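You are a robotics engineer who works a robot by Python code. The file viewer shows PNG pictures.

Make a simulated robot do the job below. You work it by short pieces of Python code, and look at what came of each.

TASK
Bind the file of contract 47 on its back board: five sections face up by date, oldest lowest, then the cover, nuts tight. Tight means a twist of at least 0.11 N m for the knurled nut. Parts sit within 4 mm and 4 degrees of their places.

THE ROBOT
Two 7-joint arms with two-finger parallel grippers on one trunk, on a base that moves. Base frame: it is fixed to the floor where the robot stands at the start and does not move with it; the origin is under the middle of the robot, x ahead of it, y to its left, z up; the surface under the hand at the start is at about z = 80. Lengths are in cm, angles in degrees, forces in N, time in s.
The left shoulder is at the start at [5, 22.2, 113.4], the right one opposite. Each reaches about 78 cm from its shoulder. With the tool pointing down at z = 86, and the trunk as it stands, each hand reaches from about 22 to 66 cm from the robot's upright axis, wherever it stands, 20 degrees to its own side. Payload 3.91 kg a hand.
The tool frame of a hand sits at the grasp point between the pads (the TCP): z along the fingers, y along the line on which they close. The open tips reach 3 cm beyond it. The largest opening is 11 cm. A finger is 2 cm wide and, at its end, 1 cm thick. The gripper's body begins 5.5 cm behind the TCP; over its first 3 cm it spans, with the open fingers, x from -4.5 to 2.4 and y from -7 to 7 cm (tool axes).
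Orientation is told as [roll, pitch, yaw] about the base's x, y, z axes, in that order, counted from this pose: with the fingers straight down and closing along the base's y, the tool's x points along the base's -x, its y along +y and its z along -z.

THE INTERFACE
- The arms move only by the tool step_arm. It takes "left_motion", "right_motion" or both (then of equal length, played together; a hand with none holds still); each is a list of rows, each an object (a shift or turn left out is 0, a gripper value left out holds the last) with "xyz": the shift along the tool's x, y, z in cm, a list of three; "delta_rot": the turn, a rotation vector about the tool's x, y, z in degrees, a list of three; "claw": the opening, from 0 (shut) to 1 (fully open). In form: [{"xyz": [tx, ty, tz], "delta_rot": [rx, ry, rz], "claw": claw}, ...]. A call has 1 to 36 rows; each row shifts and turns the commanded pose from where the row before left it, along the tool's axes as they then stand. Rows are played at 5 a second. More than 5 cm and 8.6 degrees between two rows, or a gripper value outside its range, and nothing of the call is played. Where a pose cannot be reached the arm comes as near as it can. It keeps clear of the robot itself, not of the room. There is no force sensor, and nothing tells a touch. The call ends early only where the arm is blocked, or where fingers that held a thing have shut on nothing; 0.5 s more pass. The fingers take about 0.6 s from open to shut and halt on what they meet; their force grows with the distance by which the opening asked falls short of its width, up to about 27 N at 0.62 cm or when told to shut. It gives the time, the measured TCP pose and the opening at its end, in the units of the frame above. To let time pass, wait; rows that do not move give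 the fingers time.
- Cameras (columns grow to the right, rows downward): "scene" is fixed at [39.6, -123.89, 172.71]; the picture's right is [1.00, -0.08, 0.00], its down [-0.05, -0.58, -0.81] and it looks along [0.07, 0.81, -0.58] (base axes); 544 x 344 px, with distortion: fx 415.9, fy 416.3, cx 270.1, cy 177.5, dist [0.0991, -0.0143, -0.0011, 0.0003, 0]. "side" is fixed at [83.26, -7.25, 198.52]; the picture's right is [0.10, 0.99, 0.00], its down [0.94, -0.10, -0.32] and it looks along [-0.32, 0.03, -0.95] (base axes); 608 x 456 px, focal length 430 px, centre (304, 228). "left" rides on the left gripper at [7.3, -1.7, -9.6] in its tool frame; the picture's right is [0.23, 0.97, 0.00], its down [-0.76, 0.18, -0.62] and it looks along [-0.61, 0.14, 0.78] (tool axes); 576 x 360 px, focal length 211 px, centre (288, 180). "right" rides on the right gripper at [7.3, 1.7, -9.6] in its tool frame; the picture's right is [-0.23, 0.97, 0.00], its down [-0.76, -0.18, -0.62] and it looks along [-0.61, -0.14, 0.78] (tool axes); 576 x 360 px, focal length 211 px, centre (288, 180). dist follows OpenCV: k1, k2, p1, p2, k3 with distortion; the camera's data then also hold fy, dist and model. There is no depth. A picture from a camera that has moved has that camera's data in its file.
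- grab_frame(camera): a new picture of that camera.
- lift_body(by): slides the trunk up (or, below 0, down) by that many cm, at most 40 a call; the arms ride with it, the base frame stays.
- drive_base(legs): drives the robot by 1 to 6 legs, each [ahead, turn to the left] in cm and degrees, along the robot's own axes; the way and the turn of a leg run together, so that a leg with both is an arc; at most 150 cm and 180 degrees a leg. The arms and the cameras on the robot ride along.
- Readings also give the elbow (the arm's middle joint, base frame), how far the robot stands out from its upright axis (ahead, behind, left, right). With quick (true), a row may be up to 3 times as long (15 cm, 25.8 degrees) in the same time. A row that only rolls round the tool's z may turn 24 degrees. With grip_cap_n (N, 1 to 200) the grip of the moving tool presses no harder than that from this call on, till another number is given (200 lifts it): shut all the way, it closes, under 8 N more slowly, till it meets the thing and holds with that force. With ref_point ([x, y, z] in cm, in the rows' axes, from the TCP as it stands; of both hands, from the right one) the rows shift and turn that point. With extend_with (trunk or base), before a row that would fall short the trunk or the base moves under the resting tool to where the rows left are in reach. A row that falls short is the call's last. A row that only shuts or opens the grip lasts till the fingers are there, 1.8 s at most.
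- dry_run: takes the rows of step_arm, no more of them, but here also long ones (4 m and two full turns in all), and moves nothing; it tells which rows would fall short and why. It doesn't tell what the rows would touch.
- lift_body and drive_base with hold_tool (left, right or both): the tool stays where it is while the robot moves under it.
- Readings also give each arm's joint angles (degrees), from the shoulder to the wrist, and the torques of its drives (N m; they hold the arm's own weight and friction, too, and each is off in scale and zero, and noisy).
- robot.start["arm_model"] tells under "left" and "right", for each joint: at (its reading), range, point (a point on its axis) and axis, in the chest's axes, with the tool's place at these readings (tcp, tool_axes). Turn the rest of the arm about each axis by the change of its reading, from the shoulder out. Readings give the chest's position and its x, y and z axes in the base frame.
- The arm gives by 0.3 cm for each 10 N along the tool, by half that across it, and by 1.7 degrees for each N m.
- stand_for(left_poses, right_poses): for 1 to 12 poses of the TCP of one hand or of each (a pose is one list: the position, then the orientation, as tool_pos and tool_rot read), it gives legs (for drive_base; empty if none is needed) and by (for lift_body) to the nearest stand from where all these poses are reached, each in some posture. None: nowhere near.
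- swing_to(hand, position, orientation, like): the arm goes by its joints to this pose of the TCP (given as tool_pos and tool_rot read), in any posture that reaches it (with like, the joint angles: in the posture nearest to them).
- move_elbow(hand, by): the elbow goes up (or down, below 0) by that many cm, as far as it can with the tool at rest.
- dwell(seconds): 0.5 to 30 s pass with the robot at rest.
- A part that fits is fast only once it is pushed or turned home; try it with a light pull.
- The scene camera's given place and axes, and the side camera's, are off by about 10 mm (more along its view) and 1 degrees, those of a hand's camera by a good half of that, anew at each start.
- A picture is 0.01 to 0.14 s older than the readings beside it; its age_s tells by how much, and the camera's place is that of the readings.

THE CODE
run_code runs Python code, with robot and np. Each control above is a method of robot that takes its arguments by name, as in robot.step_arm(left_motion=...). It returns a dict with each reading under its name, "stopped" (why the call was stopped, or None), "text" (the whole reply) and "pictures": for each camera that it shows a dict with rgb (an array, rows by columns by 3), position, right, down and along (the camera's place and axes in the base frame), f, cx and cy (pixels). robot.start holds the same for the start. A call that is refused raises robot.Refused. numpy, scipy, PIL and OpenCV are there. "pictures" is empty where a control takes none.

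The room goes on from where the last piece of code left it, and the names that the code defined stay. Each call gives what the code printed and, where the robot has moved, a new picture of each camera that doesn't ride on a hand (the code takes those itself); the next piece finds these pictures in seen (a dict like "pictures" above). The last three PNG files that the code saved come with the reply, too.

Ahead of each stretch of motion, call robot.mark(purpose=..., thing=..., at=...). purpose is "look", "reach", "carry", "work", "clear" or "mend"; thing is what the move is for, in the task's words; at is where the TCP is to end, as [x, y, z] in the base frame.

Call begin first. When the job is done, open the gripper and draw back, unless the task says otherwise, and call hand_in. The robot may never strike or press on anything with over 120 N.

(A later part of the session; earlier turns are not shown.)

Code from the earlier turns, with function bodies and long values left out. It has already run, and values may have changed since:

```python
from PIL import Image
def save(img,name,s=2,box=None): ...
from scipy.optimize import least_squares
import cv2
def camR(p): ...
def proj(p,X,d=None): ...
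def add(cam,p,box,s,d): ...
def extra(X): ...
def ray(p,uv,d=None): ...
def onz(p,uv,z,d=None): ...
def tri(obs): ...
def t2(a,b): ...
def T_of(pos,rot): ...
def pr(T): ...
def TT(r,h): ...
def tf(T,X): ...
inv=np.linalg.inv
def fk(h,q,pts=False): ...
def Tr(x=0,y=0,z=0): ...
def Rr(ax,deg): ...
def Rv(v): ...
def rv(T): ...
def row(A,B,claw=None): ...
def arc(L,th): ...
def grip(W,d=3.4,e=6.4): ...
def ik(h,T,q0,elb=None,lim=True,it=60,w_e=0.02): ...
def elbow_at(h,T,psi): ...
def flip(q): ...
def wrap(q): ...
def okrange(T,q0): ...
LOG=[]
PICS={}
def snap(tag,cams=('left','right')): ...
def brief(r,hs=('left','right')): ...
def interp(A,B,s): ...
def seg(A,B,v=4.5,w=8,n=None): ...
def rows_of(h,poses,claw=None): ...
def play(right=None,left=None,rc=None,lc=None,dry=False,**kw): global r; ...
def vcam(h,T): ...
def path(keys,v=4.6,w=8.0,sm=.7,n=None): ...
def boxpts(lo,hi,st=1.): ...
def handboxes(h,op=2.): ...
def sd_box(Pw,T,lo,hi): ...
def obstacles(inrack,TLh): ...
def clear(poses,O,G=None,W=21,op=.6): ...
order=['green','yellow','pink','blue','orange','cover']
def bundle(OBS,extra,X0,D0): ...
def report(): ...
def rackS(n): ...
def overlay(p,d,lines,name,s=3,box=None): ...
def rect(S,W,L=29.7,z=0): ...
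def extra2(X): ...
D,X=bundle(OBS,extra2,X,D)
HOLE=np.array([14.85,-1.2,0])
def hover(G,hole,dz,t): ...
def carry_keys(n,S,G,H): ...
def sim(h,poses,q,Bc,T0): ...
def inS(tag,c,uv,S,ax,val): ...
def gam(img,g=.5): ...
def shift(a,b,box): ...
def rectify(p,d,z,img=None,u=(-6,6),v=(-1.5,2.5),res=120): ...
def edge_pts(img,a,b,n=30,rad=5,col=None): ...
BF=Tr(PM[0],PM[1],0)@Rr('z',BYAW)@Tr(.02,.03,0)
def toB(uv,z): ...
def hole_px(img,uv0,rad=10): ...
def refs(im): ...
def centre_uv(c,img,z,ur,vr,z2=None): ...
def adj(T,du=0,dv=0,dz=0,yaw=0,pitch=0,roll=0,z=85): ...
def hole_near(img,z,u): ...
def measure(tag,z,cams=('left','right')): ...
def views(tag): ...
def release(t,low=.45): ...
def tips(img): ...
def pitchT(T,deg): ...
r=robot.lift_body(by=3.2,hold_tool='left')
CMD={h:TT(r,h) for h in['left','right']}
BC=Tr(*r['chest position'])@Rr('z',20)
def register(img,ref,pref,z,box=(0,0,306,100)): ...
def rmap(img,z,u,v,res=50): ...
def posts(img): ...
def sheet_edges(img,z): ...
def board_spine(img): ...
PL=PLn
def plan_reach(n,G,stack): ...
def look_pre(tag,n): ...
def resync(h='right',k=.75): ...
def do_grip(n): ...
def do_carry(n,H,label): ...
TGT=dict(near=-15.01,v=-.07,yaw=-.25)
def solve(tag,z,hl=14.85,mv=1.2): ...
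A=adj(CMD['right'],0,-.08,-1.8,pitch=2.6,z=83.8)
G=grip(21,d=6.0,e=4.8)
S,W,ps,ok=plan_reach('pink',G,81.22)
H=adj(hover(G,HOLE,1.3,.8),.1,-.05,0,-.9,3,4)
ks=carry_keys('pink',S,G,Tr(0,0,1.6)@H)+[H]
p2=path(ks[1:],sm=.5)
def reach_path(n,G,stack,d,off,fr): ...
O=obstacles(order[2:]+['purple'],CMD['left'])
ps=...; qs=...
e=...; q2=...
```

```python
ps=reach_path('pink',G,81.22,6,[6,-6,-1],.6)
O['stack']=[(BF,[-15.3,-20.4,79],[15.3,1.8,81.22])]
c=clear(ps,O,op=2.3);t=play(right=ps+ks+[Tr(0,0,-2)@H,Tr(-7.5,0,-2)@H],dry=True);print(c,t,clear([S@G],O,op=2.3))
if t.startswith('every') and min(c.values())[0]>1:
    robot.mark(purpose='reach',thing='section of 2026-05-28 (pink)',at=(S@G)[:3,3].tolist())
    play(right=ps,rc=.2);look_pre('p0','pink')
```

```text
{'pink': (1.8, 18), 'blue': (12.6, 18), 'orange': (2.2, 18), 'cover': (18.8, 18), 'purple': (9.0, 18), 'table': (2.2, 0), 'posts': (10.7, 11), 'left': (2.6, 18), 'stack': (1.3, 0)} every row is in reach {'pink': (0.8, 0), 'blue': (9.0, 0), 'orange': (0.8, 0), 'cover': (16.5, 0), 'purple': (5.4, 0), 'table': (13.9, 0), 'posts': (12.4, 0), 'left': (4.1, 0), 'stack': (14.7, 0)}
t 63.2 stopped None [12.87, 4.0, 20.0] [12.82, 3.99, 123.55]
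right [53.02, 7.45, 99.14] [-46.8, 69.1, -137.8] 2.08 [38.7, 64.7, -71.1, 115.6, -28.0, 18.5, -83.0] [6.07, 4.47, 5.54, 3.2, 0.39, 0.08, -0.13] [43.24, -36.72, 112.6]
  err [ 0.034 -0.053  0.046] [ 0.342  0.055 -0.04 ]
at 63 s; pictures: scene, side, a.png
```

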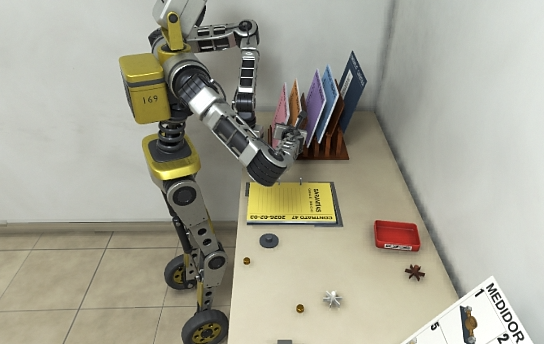

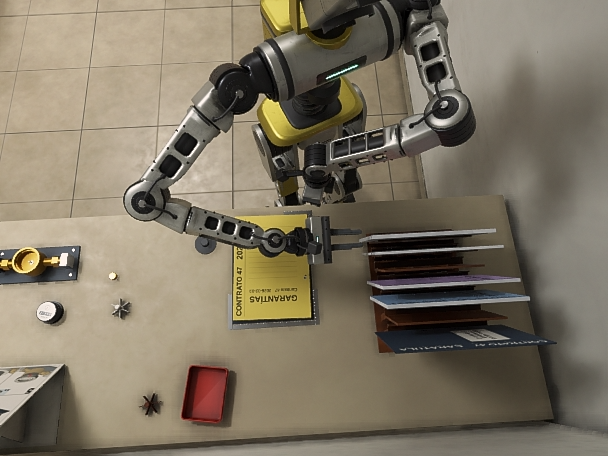

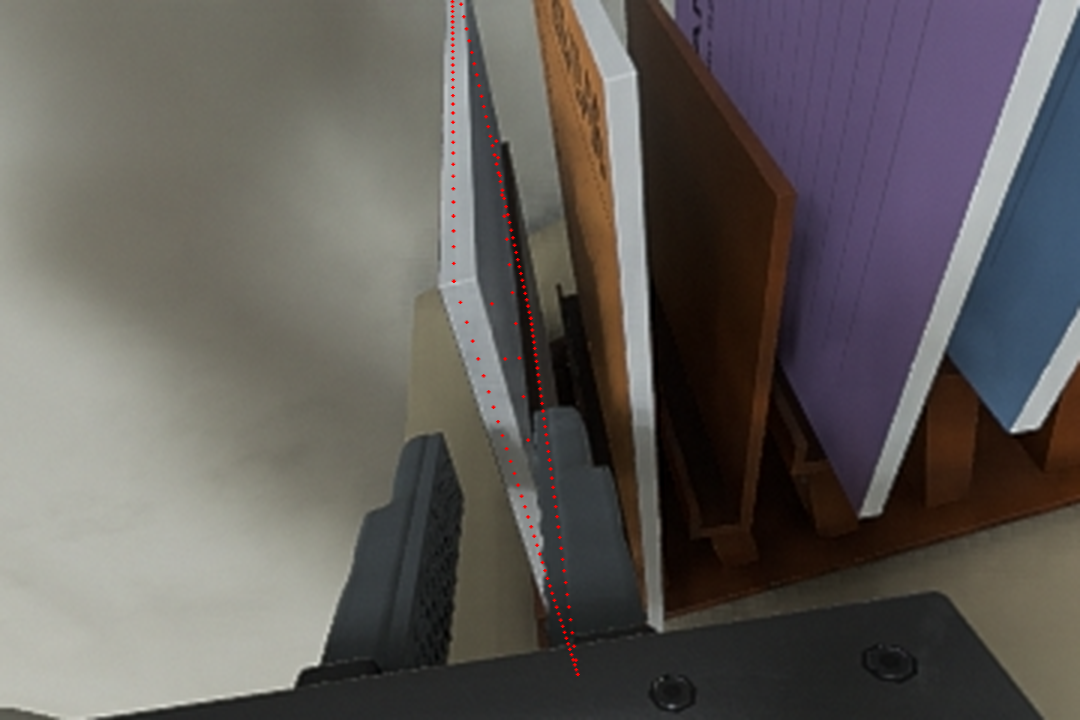

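```python
dv_=inS('p0','right',[(120+785/3,192/3)],rackS('green')[0],2,-.55);print('divider corner',dv_,'tip',tf(G,[-1,0,3]))
assert tf(G,[-1,0,3])[1]<dv_[1]-.5
do_grip('pink');snap('p1',['right'])
if r['right_opening']<.95:
    robot.mark(purpose='carry',thing='section of 2026-05-28 (pink)',at=H[:3,3].tolist())
    play(right=[interp(CMD['right'],ks[1],s) for s in(.25,.65,1)]);snap('p2',['right'])
    Image.fromarray(np.hstack([PICS[k,'right']['rgb'][:240,190:370] for k in('p1','p2')])).resize((1440,960),Image.LANCZOS).save('a.png')
```

```text
divider corner [  2.628 -13.642  -0.55 ] tip [  5.741 -14.458   0.   ]
t 64.9 stopped None [12.87, 4.0, 20.0] [12.82, 4.0, 123.55]
right [52.79, 15.44, 96.9] [-46.8, 69.1, -138.0] 0.86 [47.3, 49.6, -81.5, 108.2, -34.7, 9.4, -76.3] [7.6, 2.64, 5.11, 3.74, 0.09, 0.18, -0.15] [47.07, -30.06, 109.8]
  err [-0.014 -0.004 -0.157] [ 0.342  0.055 -0.24 ]
t 66.7 stopped None [12.87, 4.0, 20.0] [12.84, 4.01, 123.55]
right [53.07, 15.23, 99.3] [-45.9, 69.2, -137.0] 0.87 [53.8, 51.9, -85.5, 111.6, -34.7, 7.9, -72.1] [9.78, 1.39, 7.28, 4.44, 0.33, -0.07, -0.01] [48.13, -30.49, 112.11]
  err [-0.049  0.103 -0.153] [ 0.174 -0.235 -0.08 ]
at 67 s; pictures: scene, side, a.png
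```

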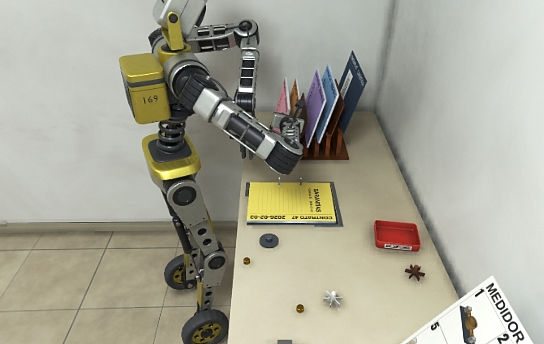

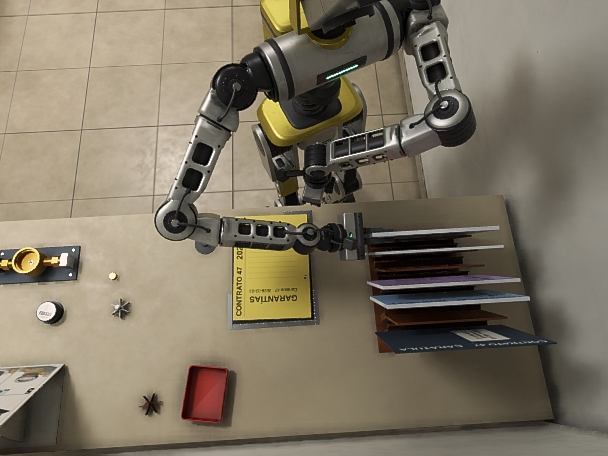

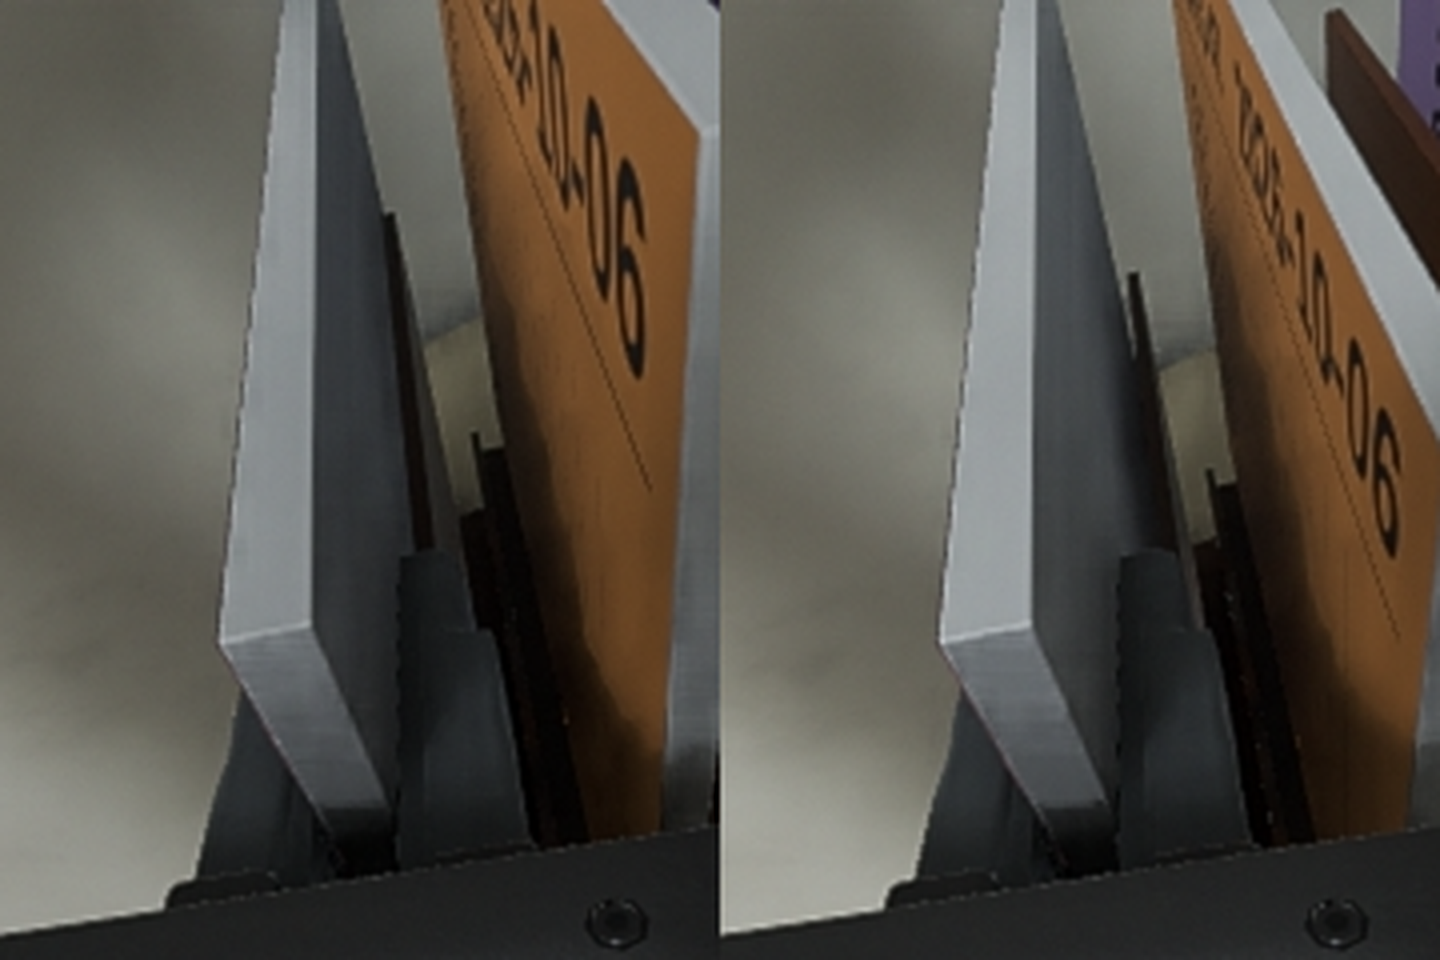

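```python
def solve2(tag,t,z0,hl=14.85,mv=1.2,sag=.3,holes=None):
    img=PICS[tag,'left']['rgb'];dr=refs(img)-refs(PL['rgb'])
    h=np.array(holes if holes is not None else [hole_near(img,z0-u*.05,u)[0] for u in(-4,4)])
    n=-(BF[:3,:3].T@TT(r,'right')[:3,1]);pit=np.degrees(np.arctan2(n[0],n[2]))+sag;rol=np.degrees(np.arcsin(n[1]))+sag/2
    def F(x): return BF@Tr(*x[:3])@Rr('z',x[3])@Rr('y',x[4])@Rr('x',-rol)
    q=lambda x,uv:proj(PL,tf(F(x),np.c_[np.array(uv),np.zeros(len(uv))]),D['left'])
    def ld(pts,ab):
        d=ab[1]-ab[0];d=d/np.linalg.norm(d);return (pts-ab[0])@[-d[1],d[0]]
    NE=[(-hl,-1.6),(-hl,.7)];SE=[(-9,mv),(4,mv)];ne=se=None
    def res(x):
        o=[(q(x,[(-4,0),(4,0)])-h).ravel()/.3,[(x[4]-pit)/.4,(x[2]-z0)/.5]]
        if ne is not None:o+=[ld(ne,q(x,NE))/.7,ld(se,q(x,SE))/.7]
        return np.concatenate(o)
    x=least_squares(res,[0,0,z0,0,pit]).x
    for it in range(3):
        col=np.median(img[30:50,150:200].reshape(-1,3),0);col=col-.7*col.mean()
        ne=edge_pts(img,*q(x,NE),16,rad=4,col=col);se=edge_pts(img,*q(x,SE),rad=3,col=col);s=least_squares(res,x,loss='soft_l1');x=s.x
    c=tf(inv(BF)@F(x),[0,0,-t*.6]);du=TGT['near']+14.87+dr[:2].mean()-c[0];dv=TGT['v']+dr[2]-c[1];dy=TGT['yaw']-x[3]
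    print('fit',x,'pit,rol',round(pit,1),round(rol,1),'rms',np.std(s.fun).round(2),'holes',s.fun[:4],'corr',np.array([du,dv,dy]),'refs',dr);return du,dv,dy,x[2]
TGT=dict(near=-15.02,v=-.06,yaw=-.1)
H=adj(hover(G,HOLE,1.25,.87),.15,0,0,-.9,3,4)
ks=carry_keys('pink',S,G,Tr(0,0,1.6)@H)+[H];p2=path(ks[1:],v=4.2,sm=.5)
t=play(right=p2+[Tr(0,0,-2)@H,Tr(-7.5,0,-2)@H],dry=True);print(t,len(p2))
if t.startswith('every'):
    play(right=p2);snap('p3');views('p3');du,dv,dy,z=solve2('p3',.87,86.1)
```

```text
every row is in reach 24
t 72.7 stopped None [12.87, 4.0, 20.0] [12.84, 3.99, 123.52]
right [41.03, -17.4, 87.49] [-86.4, 2.7, 100.7] 0.87 [3.6, 61.7, -103.5, 113.3, 96.5, 105.2, -142.1] [0.73, 6.73, 0.77, 4.82, -1.53, 1.44, 0.12] [34.36, -38.93, 107.49]
  err [ 0.027  0.187 -0.333] [ 0.437 -0.26  -0.294]
fit [-0.183  0.237 86.091  0.52   3.177] pit,rol 3.1 3.6 rms 0.58 holes [-0.073 -0.42   0.057  0.076] corr [ 0.031 -0.31  -0.62 ] refs [-0.023 -0.038 -0.046 -0.045 -0.032]
at 73 s; pictures: scene, side, a.png
```

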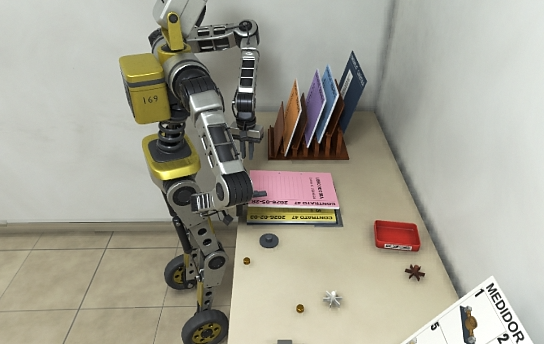

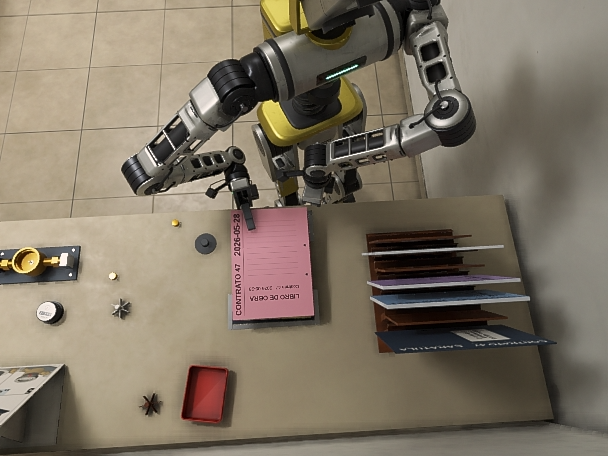

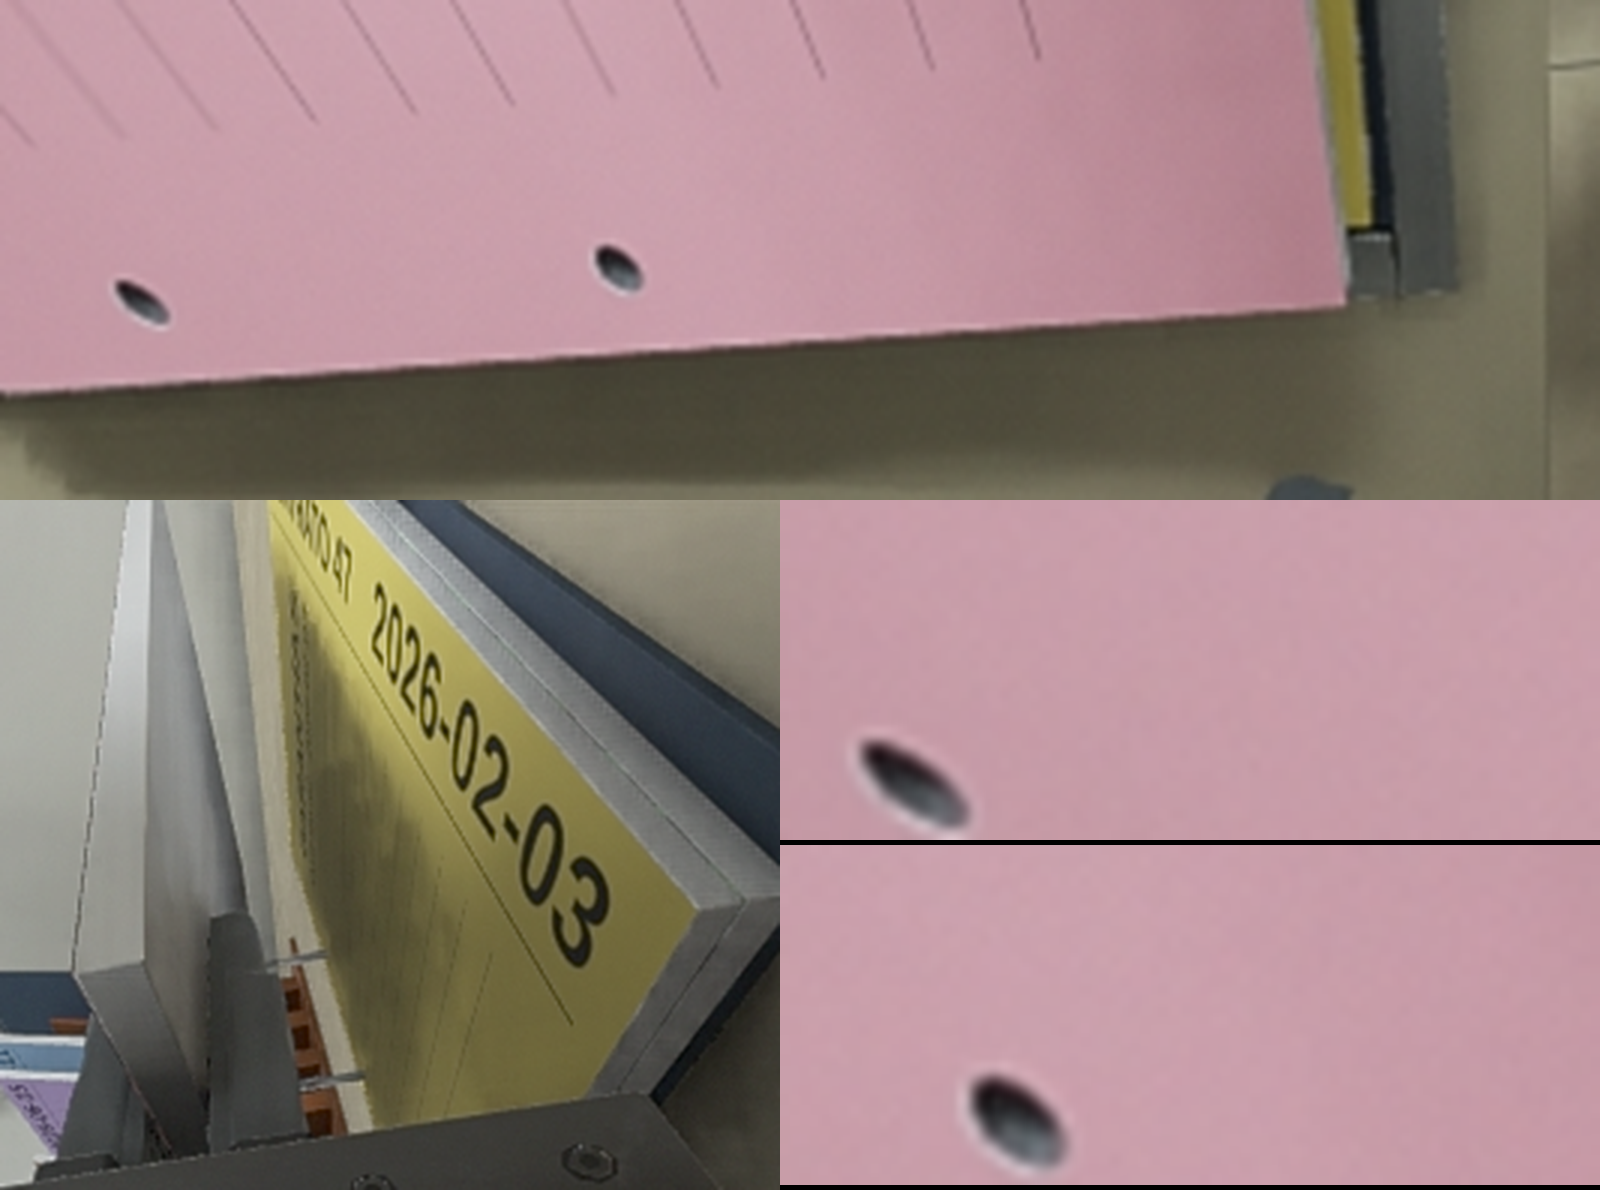

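```python
play(right=seg(CMD['right'],adj(CMD['right'],du,dv,-.35,dy),n=2))
snap('p4');du,dv,dy,z=solve2('p4',.87,85.75)
if abs(du)<.15 and abs(dv)<.15 and abs(dy)<.5:
    A=adj(CMD['right'],du*.8,dv*.8,-.15,dy*.8)
    play(right=[A]+seg(A,adj(A,dz=-1.25),n=3));snap('p5');views('p5')
    print('body low',tf(TT(r,'right'),[[2.4,5.8,-5.5],[-2.4,5.8,-5.5]]))
```

```text
t 73.7 stopped None [12.87, 4.0, 20.0] [12.82, 3.87, 123.64]
right [40.84, -17.65, 87.04] [-85.9, 2.9, 100.3] 0.87 [-0.1, 61.8, -99.3, 113.0, 96.0, 103.7, -142.2] [0.51, 6.04, 1.38, 4.1, -1.55, 1.55, 0.07] [33.26, -39.22, 108.04]
  err [-0.025  0.112 -0.433] [ 0.149  0.191 -0.1  ]
fit [-0.199 -0.083 85.678  0.006  3.636] pit,rol 3.6 3.9 rms 0.51 holes [-0.035 -0.461  0.033 -0.104] corr [ 0.035  0.032 -0.106] refs [-0.058 -0.037 -0.027 -0.045 -0.032]
t 75.0 stopped None [12.87, 4.0, 20.0] [12.8, 3.87, 123.64]
right [40.85, -17.45, 85.87] [-86.9, 2.4, 100.2] 0.87 [-0.4, 59.4, -98.8, 108.8, 95.9, 104.2, -140.0] [-0.44, 5.83, 0.91, 3.2, -0.92, 0.83, -0.19] [33.13, -38.66, 106.74]
  err [-0.023  0.269 -0.203] [ 0.819 -0.703 -0.067]
body low [[ 35.602 -21.065  80.481]
 [ 34.752 -16.345  80.28 ]]
at 75 s; pictures: scene, side, a.png
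```

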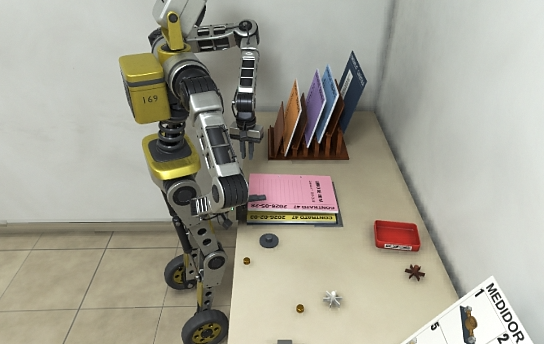

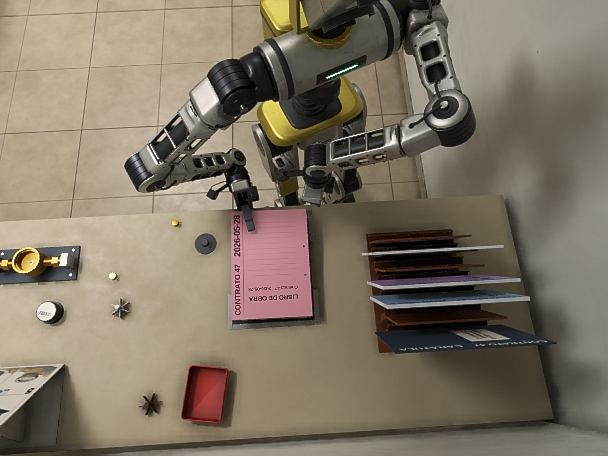

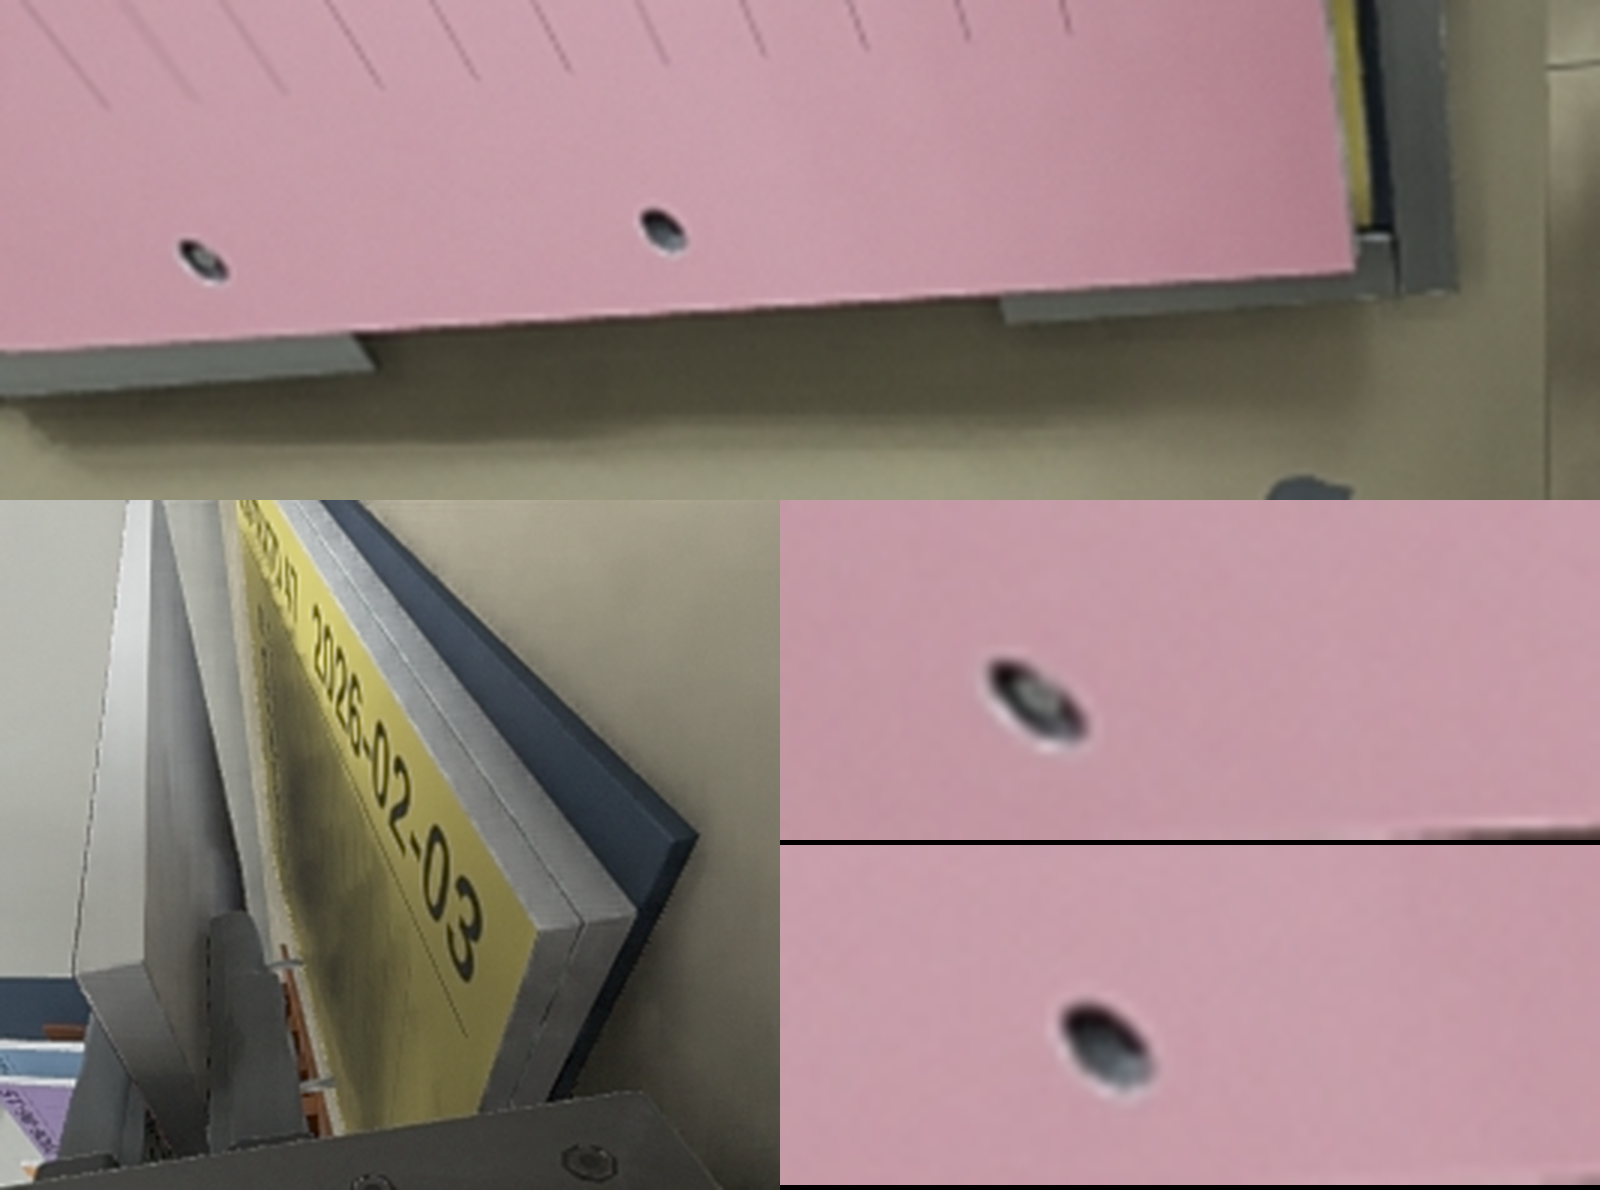

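```python
du,dv,dy,z=solve2('p5',.87,84.6)
rr=r
for k,t_,z0,i in[('g6',.6,84.35,None),('y4',.5,84.1,None)]:
    r=[x for x in LOG if abs(x['time']-(36.3 if k=='g6' else 55.2))<.11][0];solve2(k,t_,z0)
r=rr
```

```text
fit [-0.23  -0.028 84.812 -0.121  2.714] pit,rol 2.8 3.2 rms 0.34 holes [ 0.014 -0.477  0.025  0.034] corr [ 0.09  -0.03   0.021] refs [-0.01  -0.02  -0.027 -0.052 -0.042]
fit [-0.086 -0.1   84.336  0.121  0.517] pit,rol 0.4 -0.0 rms 0.17 holes [ 0.127  0.072 -0.079  0.185] corr [-0.061  0.033 -0.221] refs [ 0.001  0.    -0.006 -0.052 -0.052]
fit [-0.179  0.018 84.278 -0.238 -0.002] pit,rol -0.1 -0.2 rms 0.43 holes [ 0.172  2.039 -0.111  1.591] corr [ 0.038 -0.079  0.138] refs [ 0.013  0.005  0.001 -0.045 -0.032]
at 75 s; pictures: none, as the robot has not moved
```

```python
A=adj(CMD['right'],.08,-.05,-.05)
play(right=[A]+seg(A,adj(A,dz=-.65,roll=2.0,z=84.2),n=2))
snap('p6');views('p6');du,dv,dy,z=solve2('p6',.87,84.1);print('body low',tf(TT(r,'right'),[[2.4,5.8,-5.5],[-2.4,5.8,-5.5]]))
```

```text
t 75.8 stopped None [12.87, 4.0, 20.0] [12.87, 3.98, 123.65]
right [40.92, -17.44, 85.87] [-87.6, 3.6, 100.3] 0.87 [-0.5, 59.1, -98.6, 108.1, 95.5, 104.3, -140.8] [-1.27, 5.72, -0.05, 2.07, 0.31, 0.23, -0.73] [33.05, -38.34, 106.63]
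  err [-0.034  0.261 -0.022] [ 1.76  -1.717  0.111]
fit [-0.274 -0.048 84.801  0.155  2.011] pit,rol 1.8 4.2 rms 1.5 holes [ 0.316 -0.483 -0.136  0.358] corr [ 0.147 -0.015 -0.255] refs [ 0.015 -0.006 -0.041 -0.076 -0.052]
body low [[ 35.765 -21.166  80.467]
 [ 34.909 -16.453  80.166]]
at 76 s; pictures: scene, side, a.png
```

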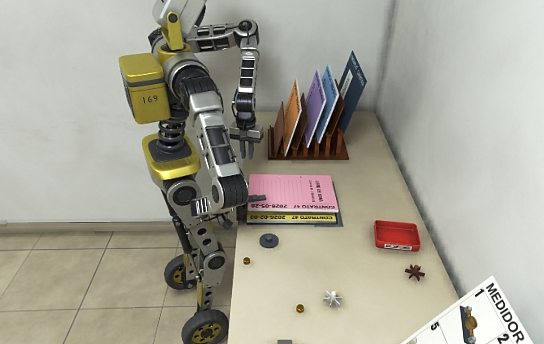

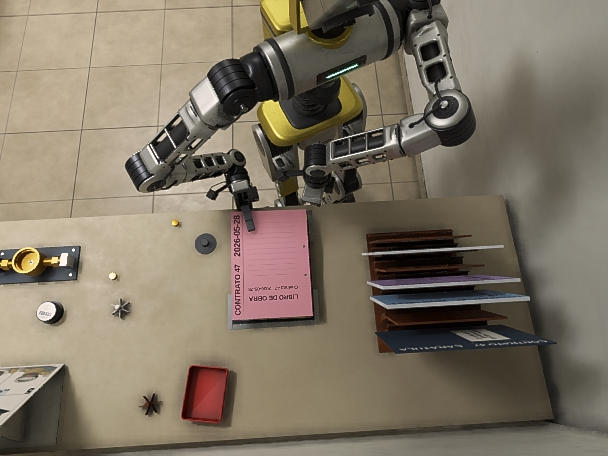

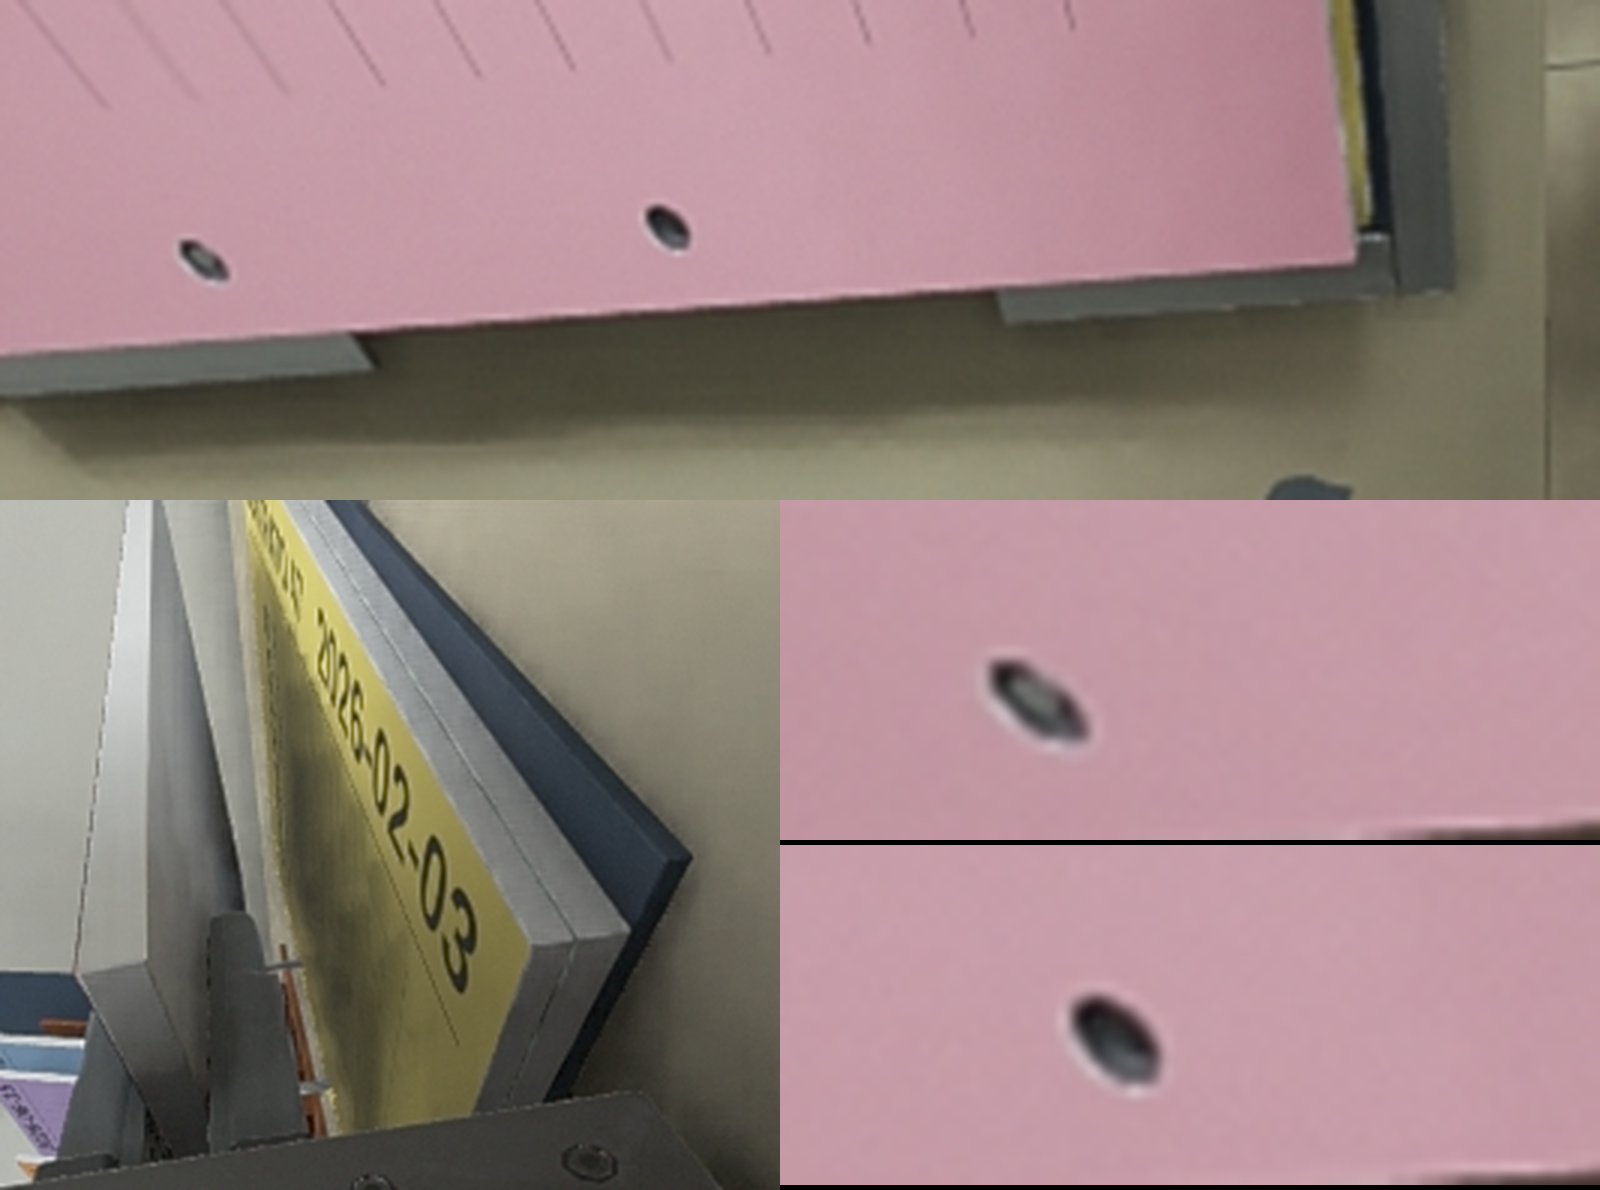

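```python
robot.mark(purpose='mend',thing='section of 2026-05-28 (pink), caught on a post',at=CMD['right'][:3,3].tolist())
play(right=seg(CMD['right'],adj(CMD['right'],.04,0,1.3,roll=-1.6,z=84.2),n=2))
snap('p7');views('p7');du,dv,dy,z=solve2('p7',.87,84.85)
```

```text
t 76.6 stopped None [12.88, 4.01, 20.0] [13.03, 3.93, 123.63]
right [40.9, -17.6, 86.48] [-85.3, 3.7, 100.8] 0.87 [-0.4, 61.6, -98.8, 111.7, 96.4, 102.6, -141.9] [0.18, 7.75, 0.54, 4.05, -1.26, 2.09, 0.11] [33.7, -38.96, 107.69]
  err [-0.092  0.145 -0.297] [-0.349  0.613  0.446]
fit [-0.204 -0.106 84.738  0.384  4.   ] pit,rol 4.0 4.9 rms 0.41 holes [-0.027 -0.529  0.02   0.697] corr [ 0.069  0.026 -0.484] refs [-0.016 -0.026 -0.064 -0.045 -0.052]
at 77 s; pictures: scene, side, a.png
```

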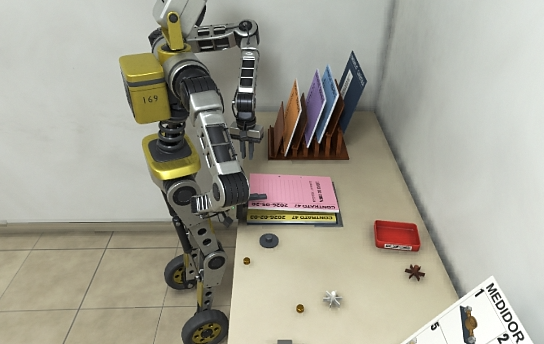

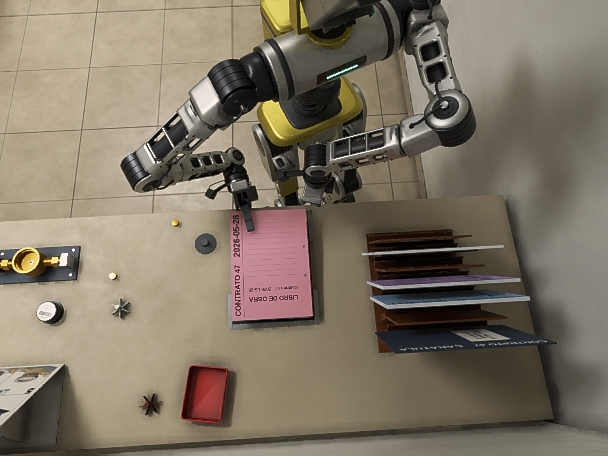

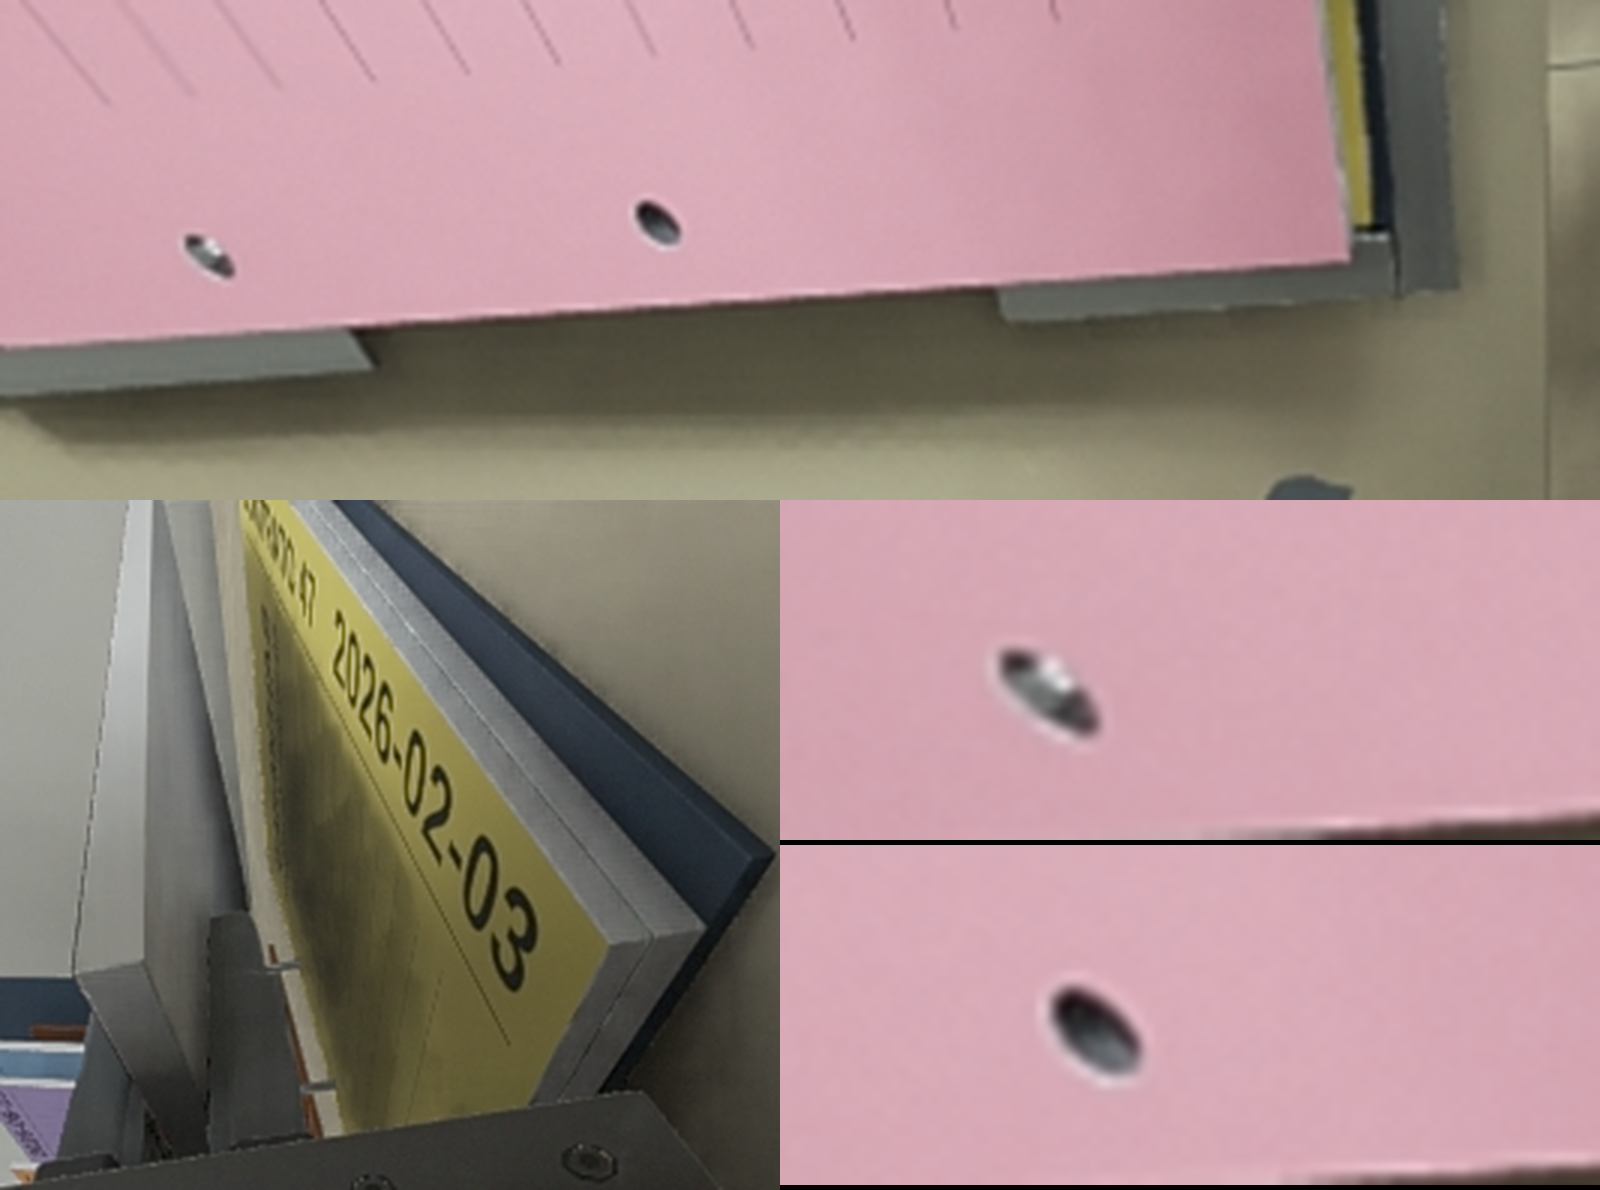

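```python
def tile(img,z,u0,res=150):
    w,us,vs=rmap(img,z,(u0-1.1,u0+1.1),(-.7,.7),res);w=np.ascontiguousarray(gam(w[:209,:329].astype(np.uint8),.8)[::-1])
    c=(int((1.1-.15)*res),int((.7+.06)*res));cv2.circle(w,c,int(.27*res),(255,0,0),1);cv2.circle(w,c,2,(255,0,0),-1);return w
rows=[]
for k,zs in[('y6',(81.22,81.22)),('y6',(83.73,83.73)),('y6',(84.2,84.2)),('y4',(84.28,84.28)),('p4',(85.93,85.42)),('p5',(85.0,84.62)),('p6',(84.87,84.6)),('p7',(85.02,84.46)),('h0',(80.72,80.72)),('y5',(82.65,82.2))]:
    im=PICS[k,'left']['rgb'];t_=np.hstack([tile(im,zs[0],-4),tile(im,zs[1],4)]);cv2.putText(t_,f'{k} {zs}',(5,15),0,.5,(0,0,0));rows.append(t_);print(k,refs(im)-refs(PL['rgb']))
Image.fromarray(np.hstack([np.vstack(rows[:5]),np.vstack(rows[5:])])).save('a.png')
Image.fromarray(np.hstack([PICS[k,'left']['rgb'][50:95,255:295] for k in('y6','p4','p5','p6','p7')])).resize((1800,405),Image.LANCZOS).save('b.png')
```

```text
y6 [ 0.015  0.001 -0.031 -0.055 -0.052]
y6 [ 0.015  0.001 -0.031 -0.055 -0.052]
y6 [ 0.015  0.001 -0.031 -0.055 -0.052]
y4 [ 0.013  0.005  0.001 -0.045 -0.032]
p4 [-0.058 -0.037 -0.027 -0.045 -0.032]
p5 [-0.01  -0.02  -0.027 -0.052 -0.042]
p6 [ 0.015 -0.006 -0.041 -0.076 -0.052]
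p7 [-0.016 -0.026 -0.064 -0.045 -0.052]
h0 [0. 0. 0. 0. 0.]
y5 [ 0.015 -0.     0.003  0.015 -0.   ]
at 77 s; pictures: a.png, b.png
```

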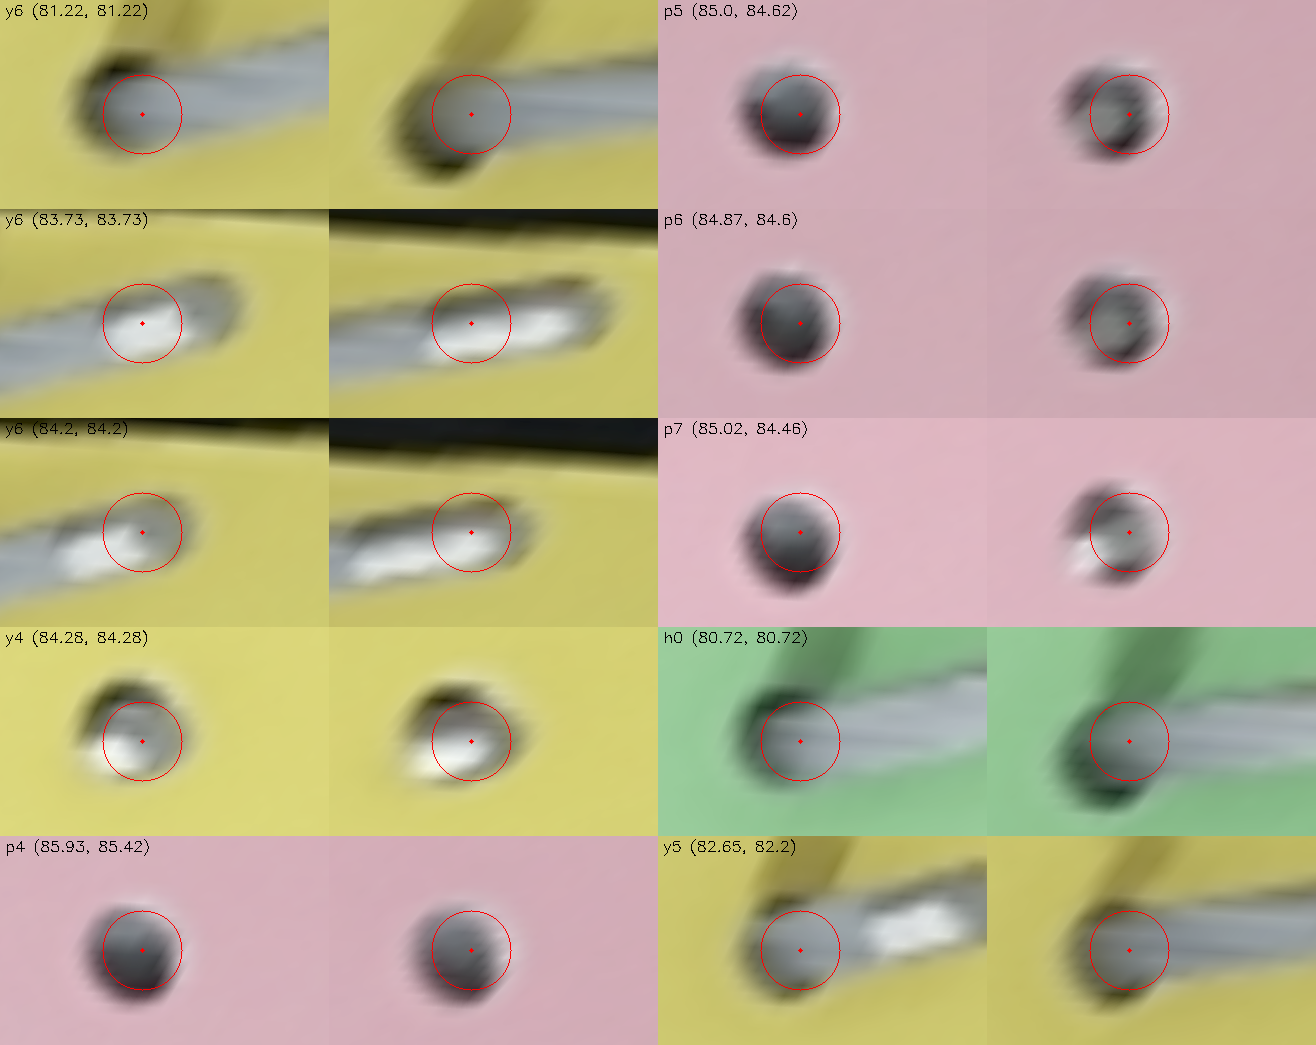

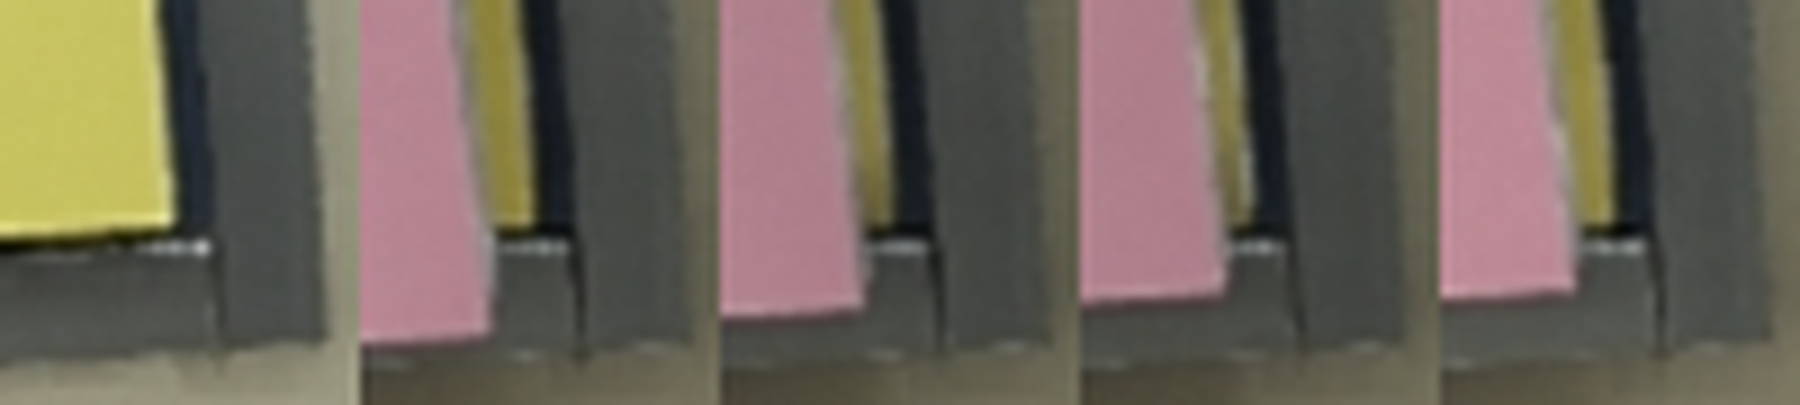

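```python
robot.mark(purpose='carry',thing='section of 2026-05-28 (pink)',at=[41,-17.5,85.7])
A=adj(CMD['right'],.11,.02,0,-.45)
play(right=[A]+seg(A,adj(A,dz=-.85),n=3))
snap('p8');views('p8');du,dv,dy,z=solve2('p8',.87,84.1);print('body low',tf(TT(r,'right'),[[2.4,5.8,-5.5],[-2.4,5.8,-5.5]]))
```

```text
t 77.6 stopped None [12.87, 4.0, 20.0] [13.0, 3.9, 123.63]
right [41.0, -17.57, 85.74] [-86.2, 3.2, 100.0] 0.87 [-0.7, 59.7, -98.2, 109.1, 96.5, 103.4, -140.8] [0.29, 6.59, 1.39, 3.87, -1.21, 1.63, -0.03] [33.23, -38.76, 106.99]
  err [ 0.008  0.062 -0.187] [ 0.305 -0.182  0.152]
fit [-0.067 -0.1   84.297 -0.22   3.011] pit,rol 3.3 4.1 rms 0.49 holes [-0.448 -0.12   0.288  0.097] corr [-0.079  0.031  0.12 ] refs [-0.022 -0.026 -0.046 -0.052 -0.032]
body low [[ 35.686 -21.248  80.46 ]
 [ 34.853 -16.528  80.192]]
at 78 s; pictures: scene, side, a.png
```

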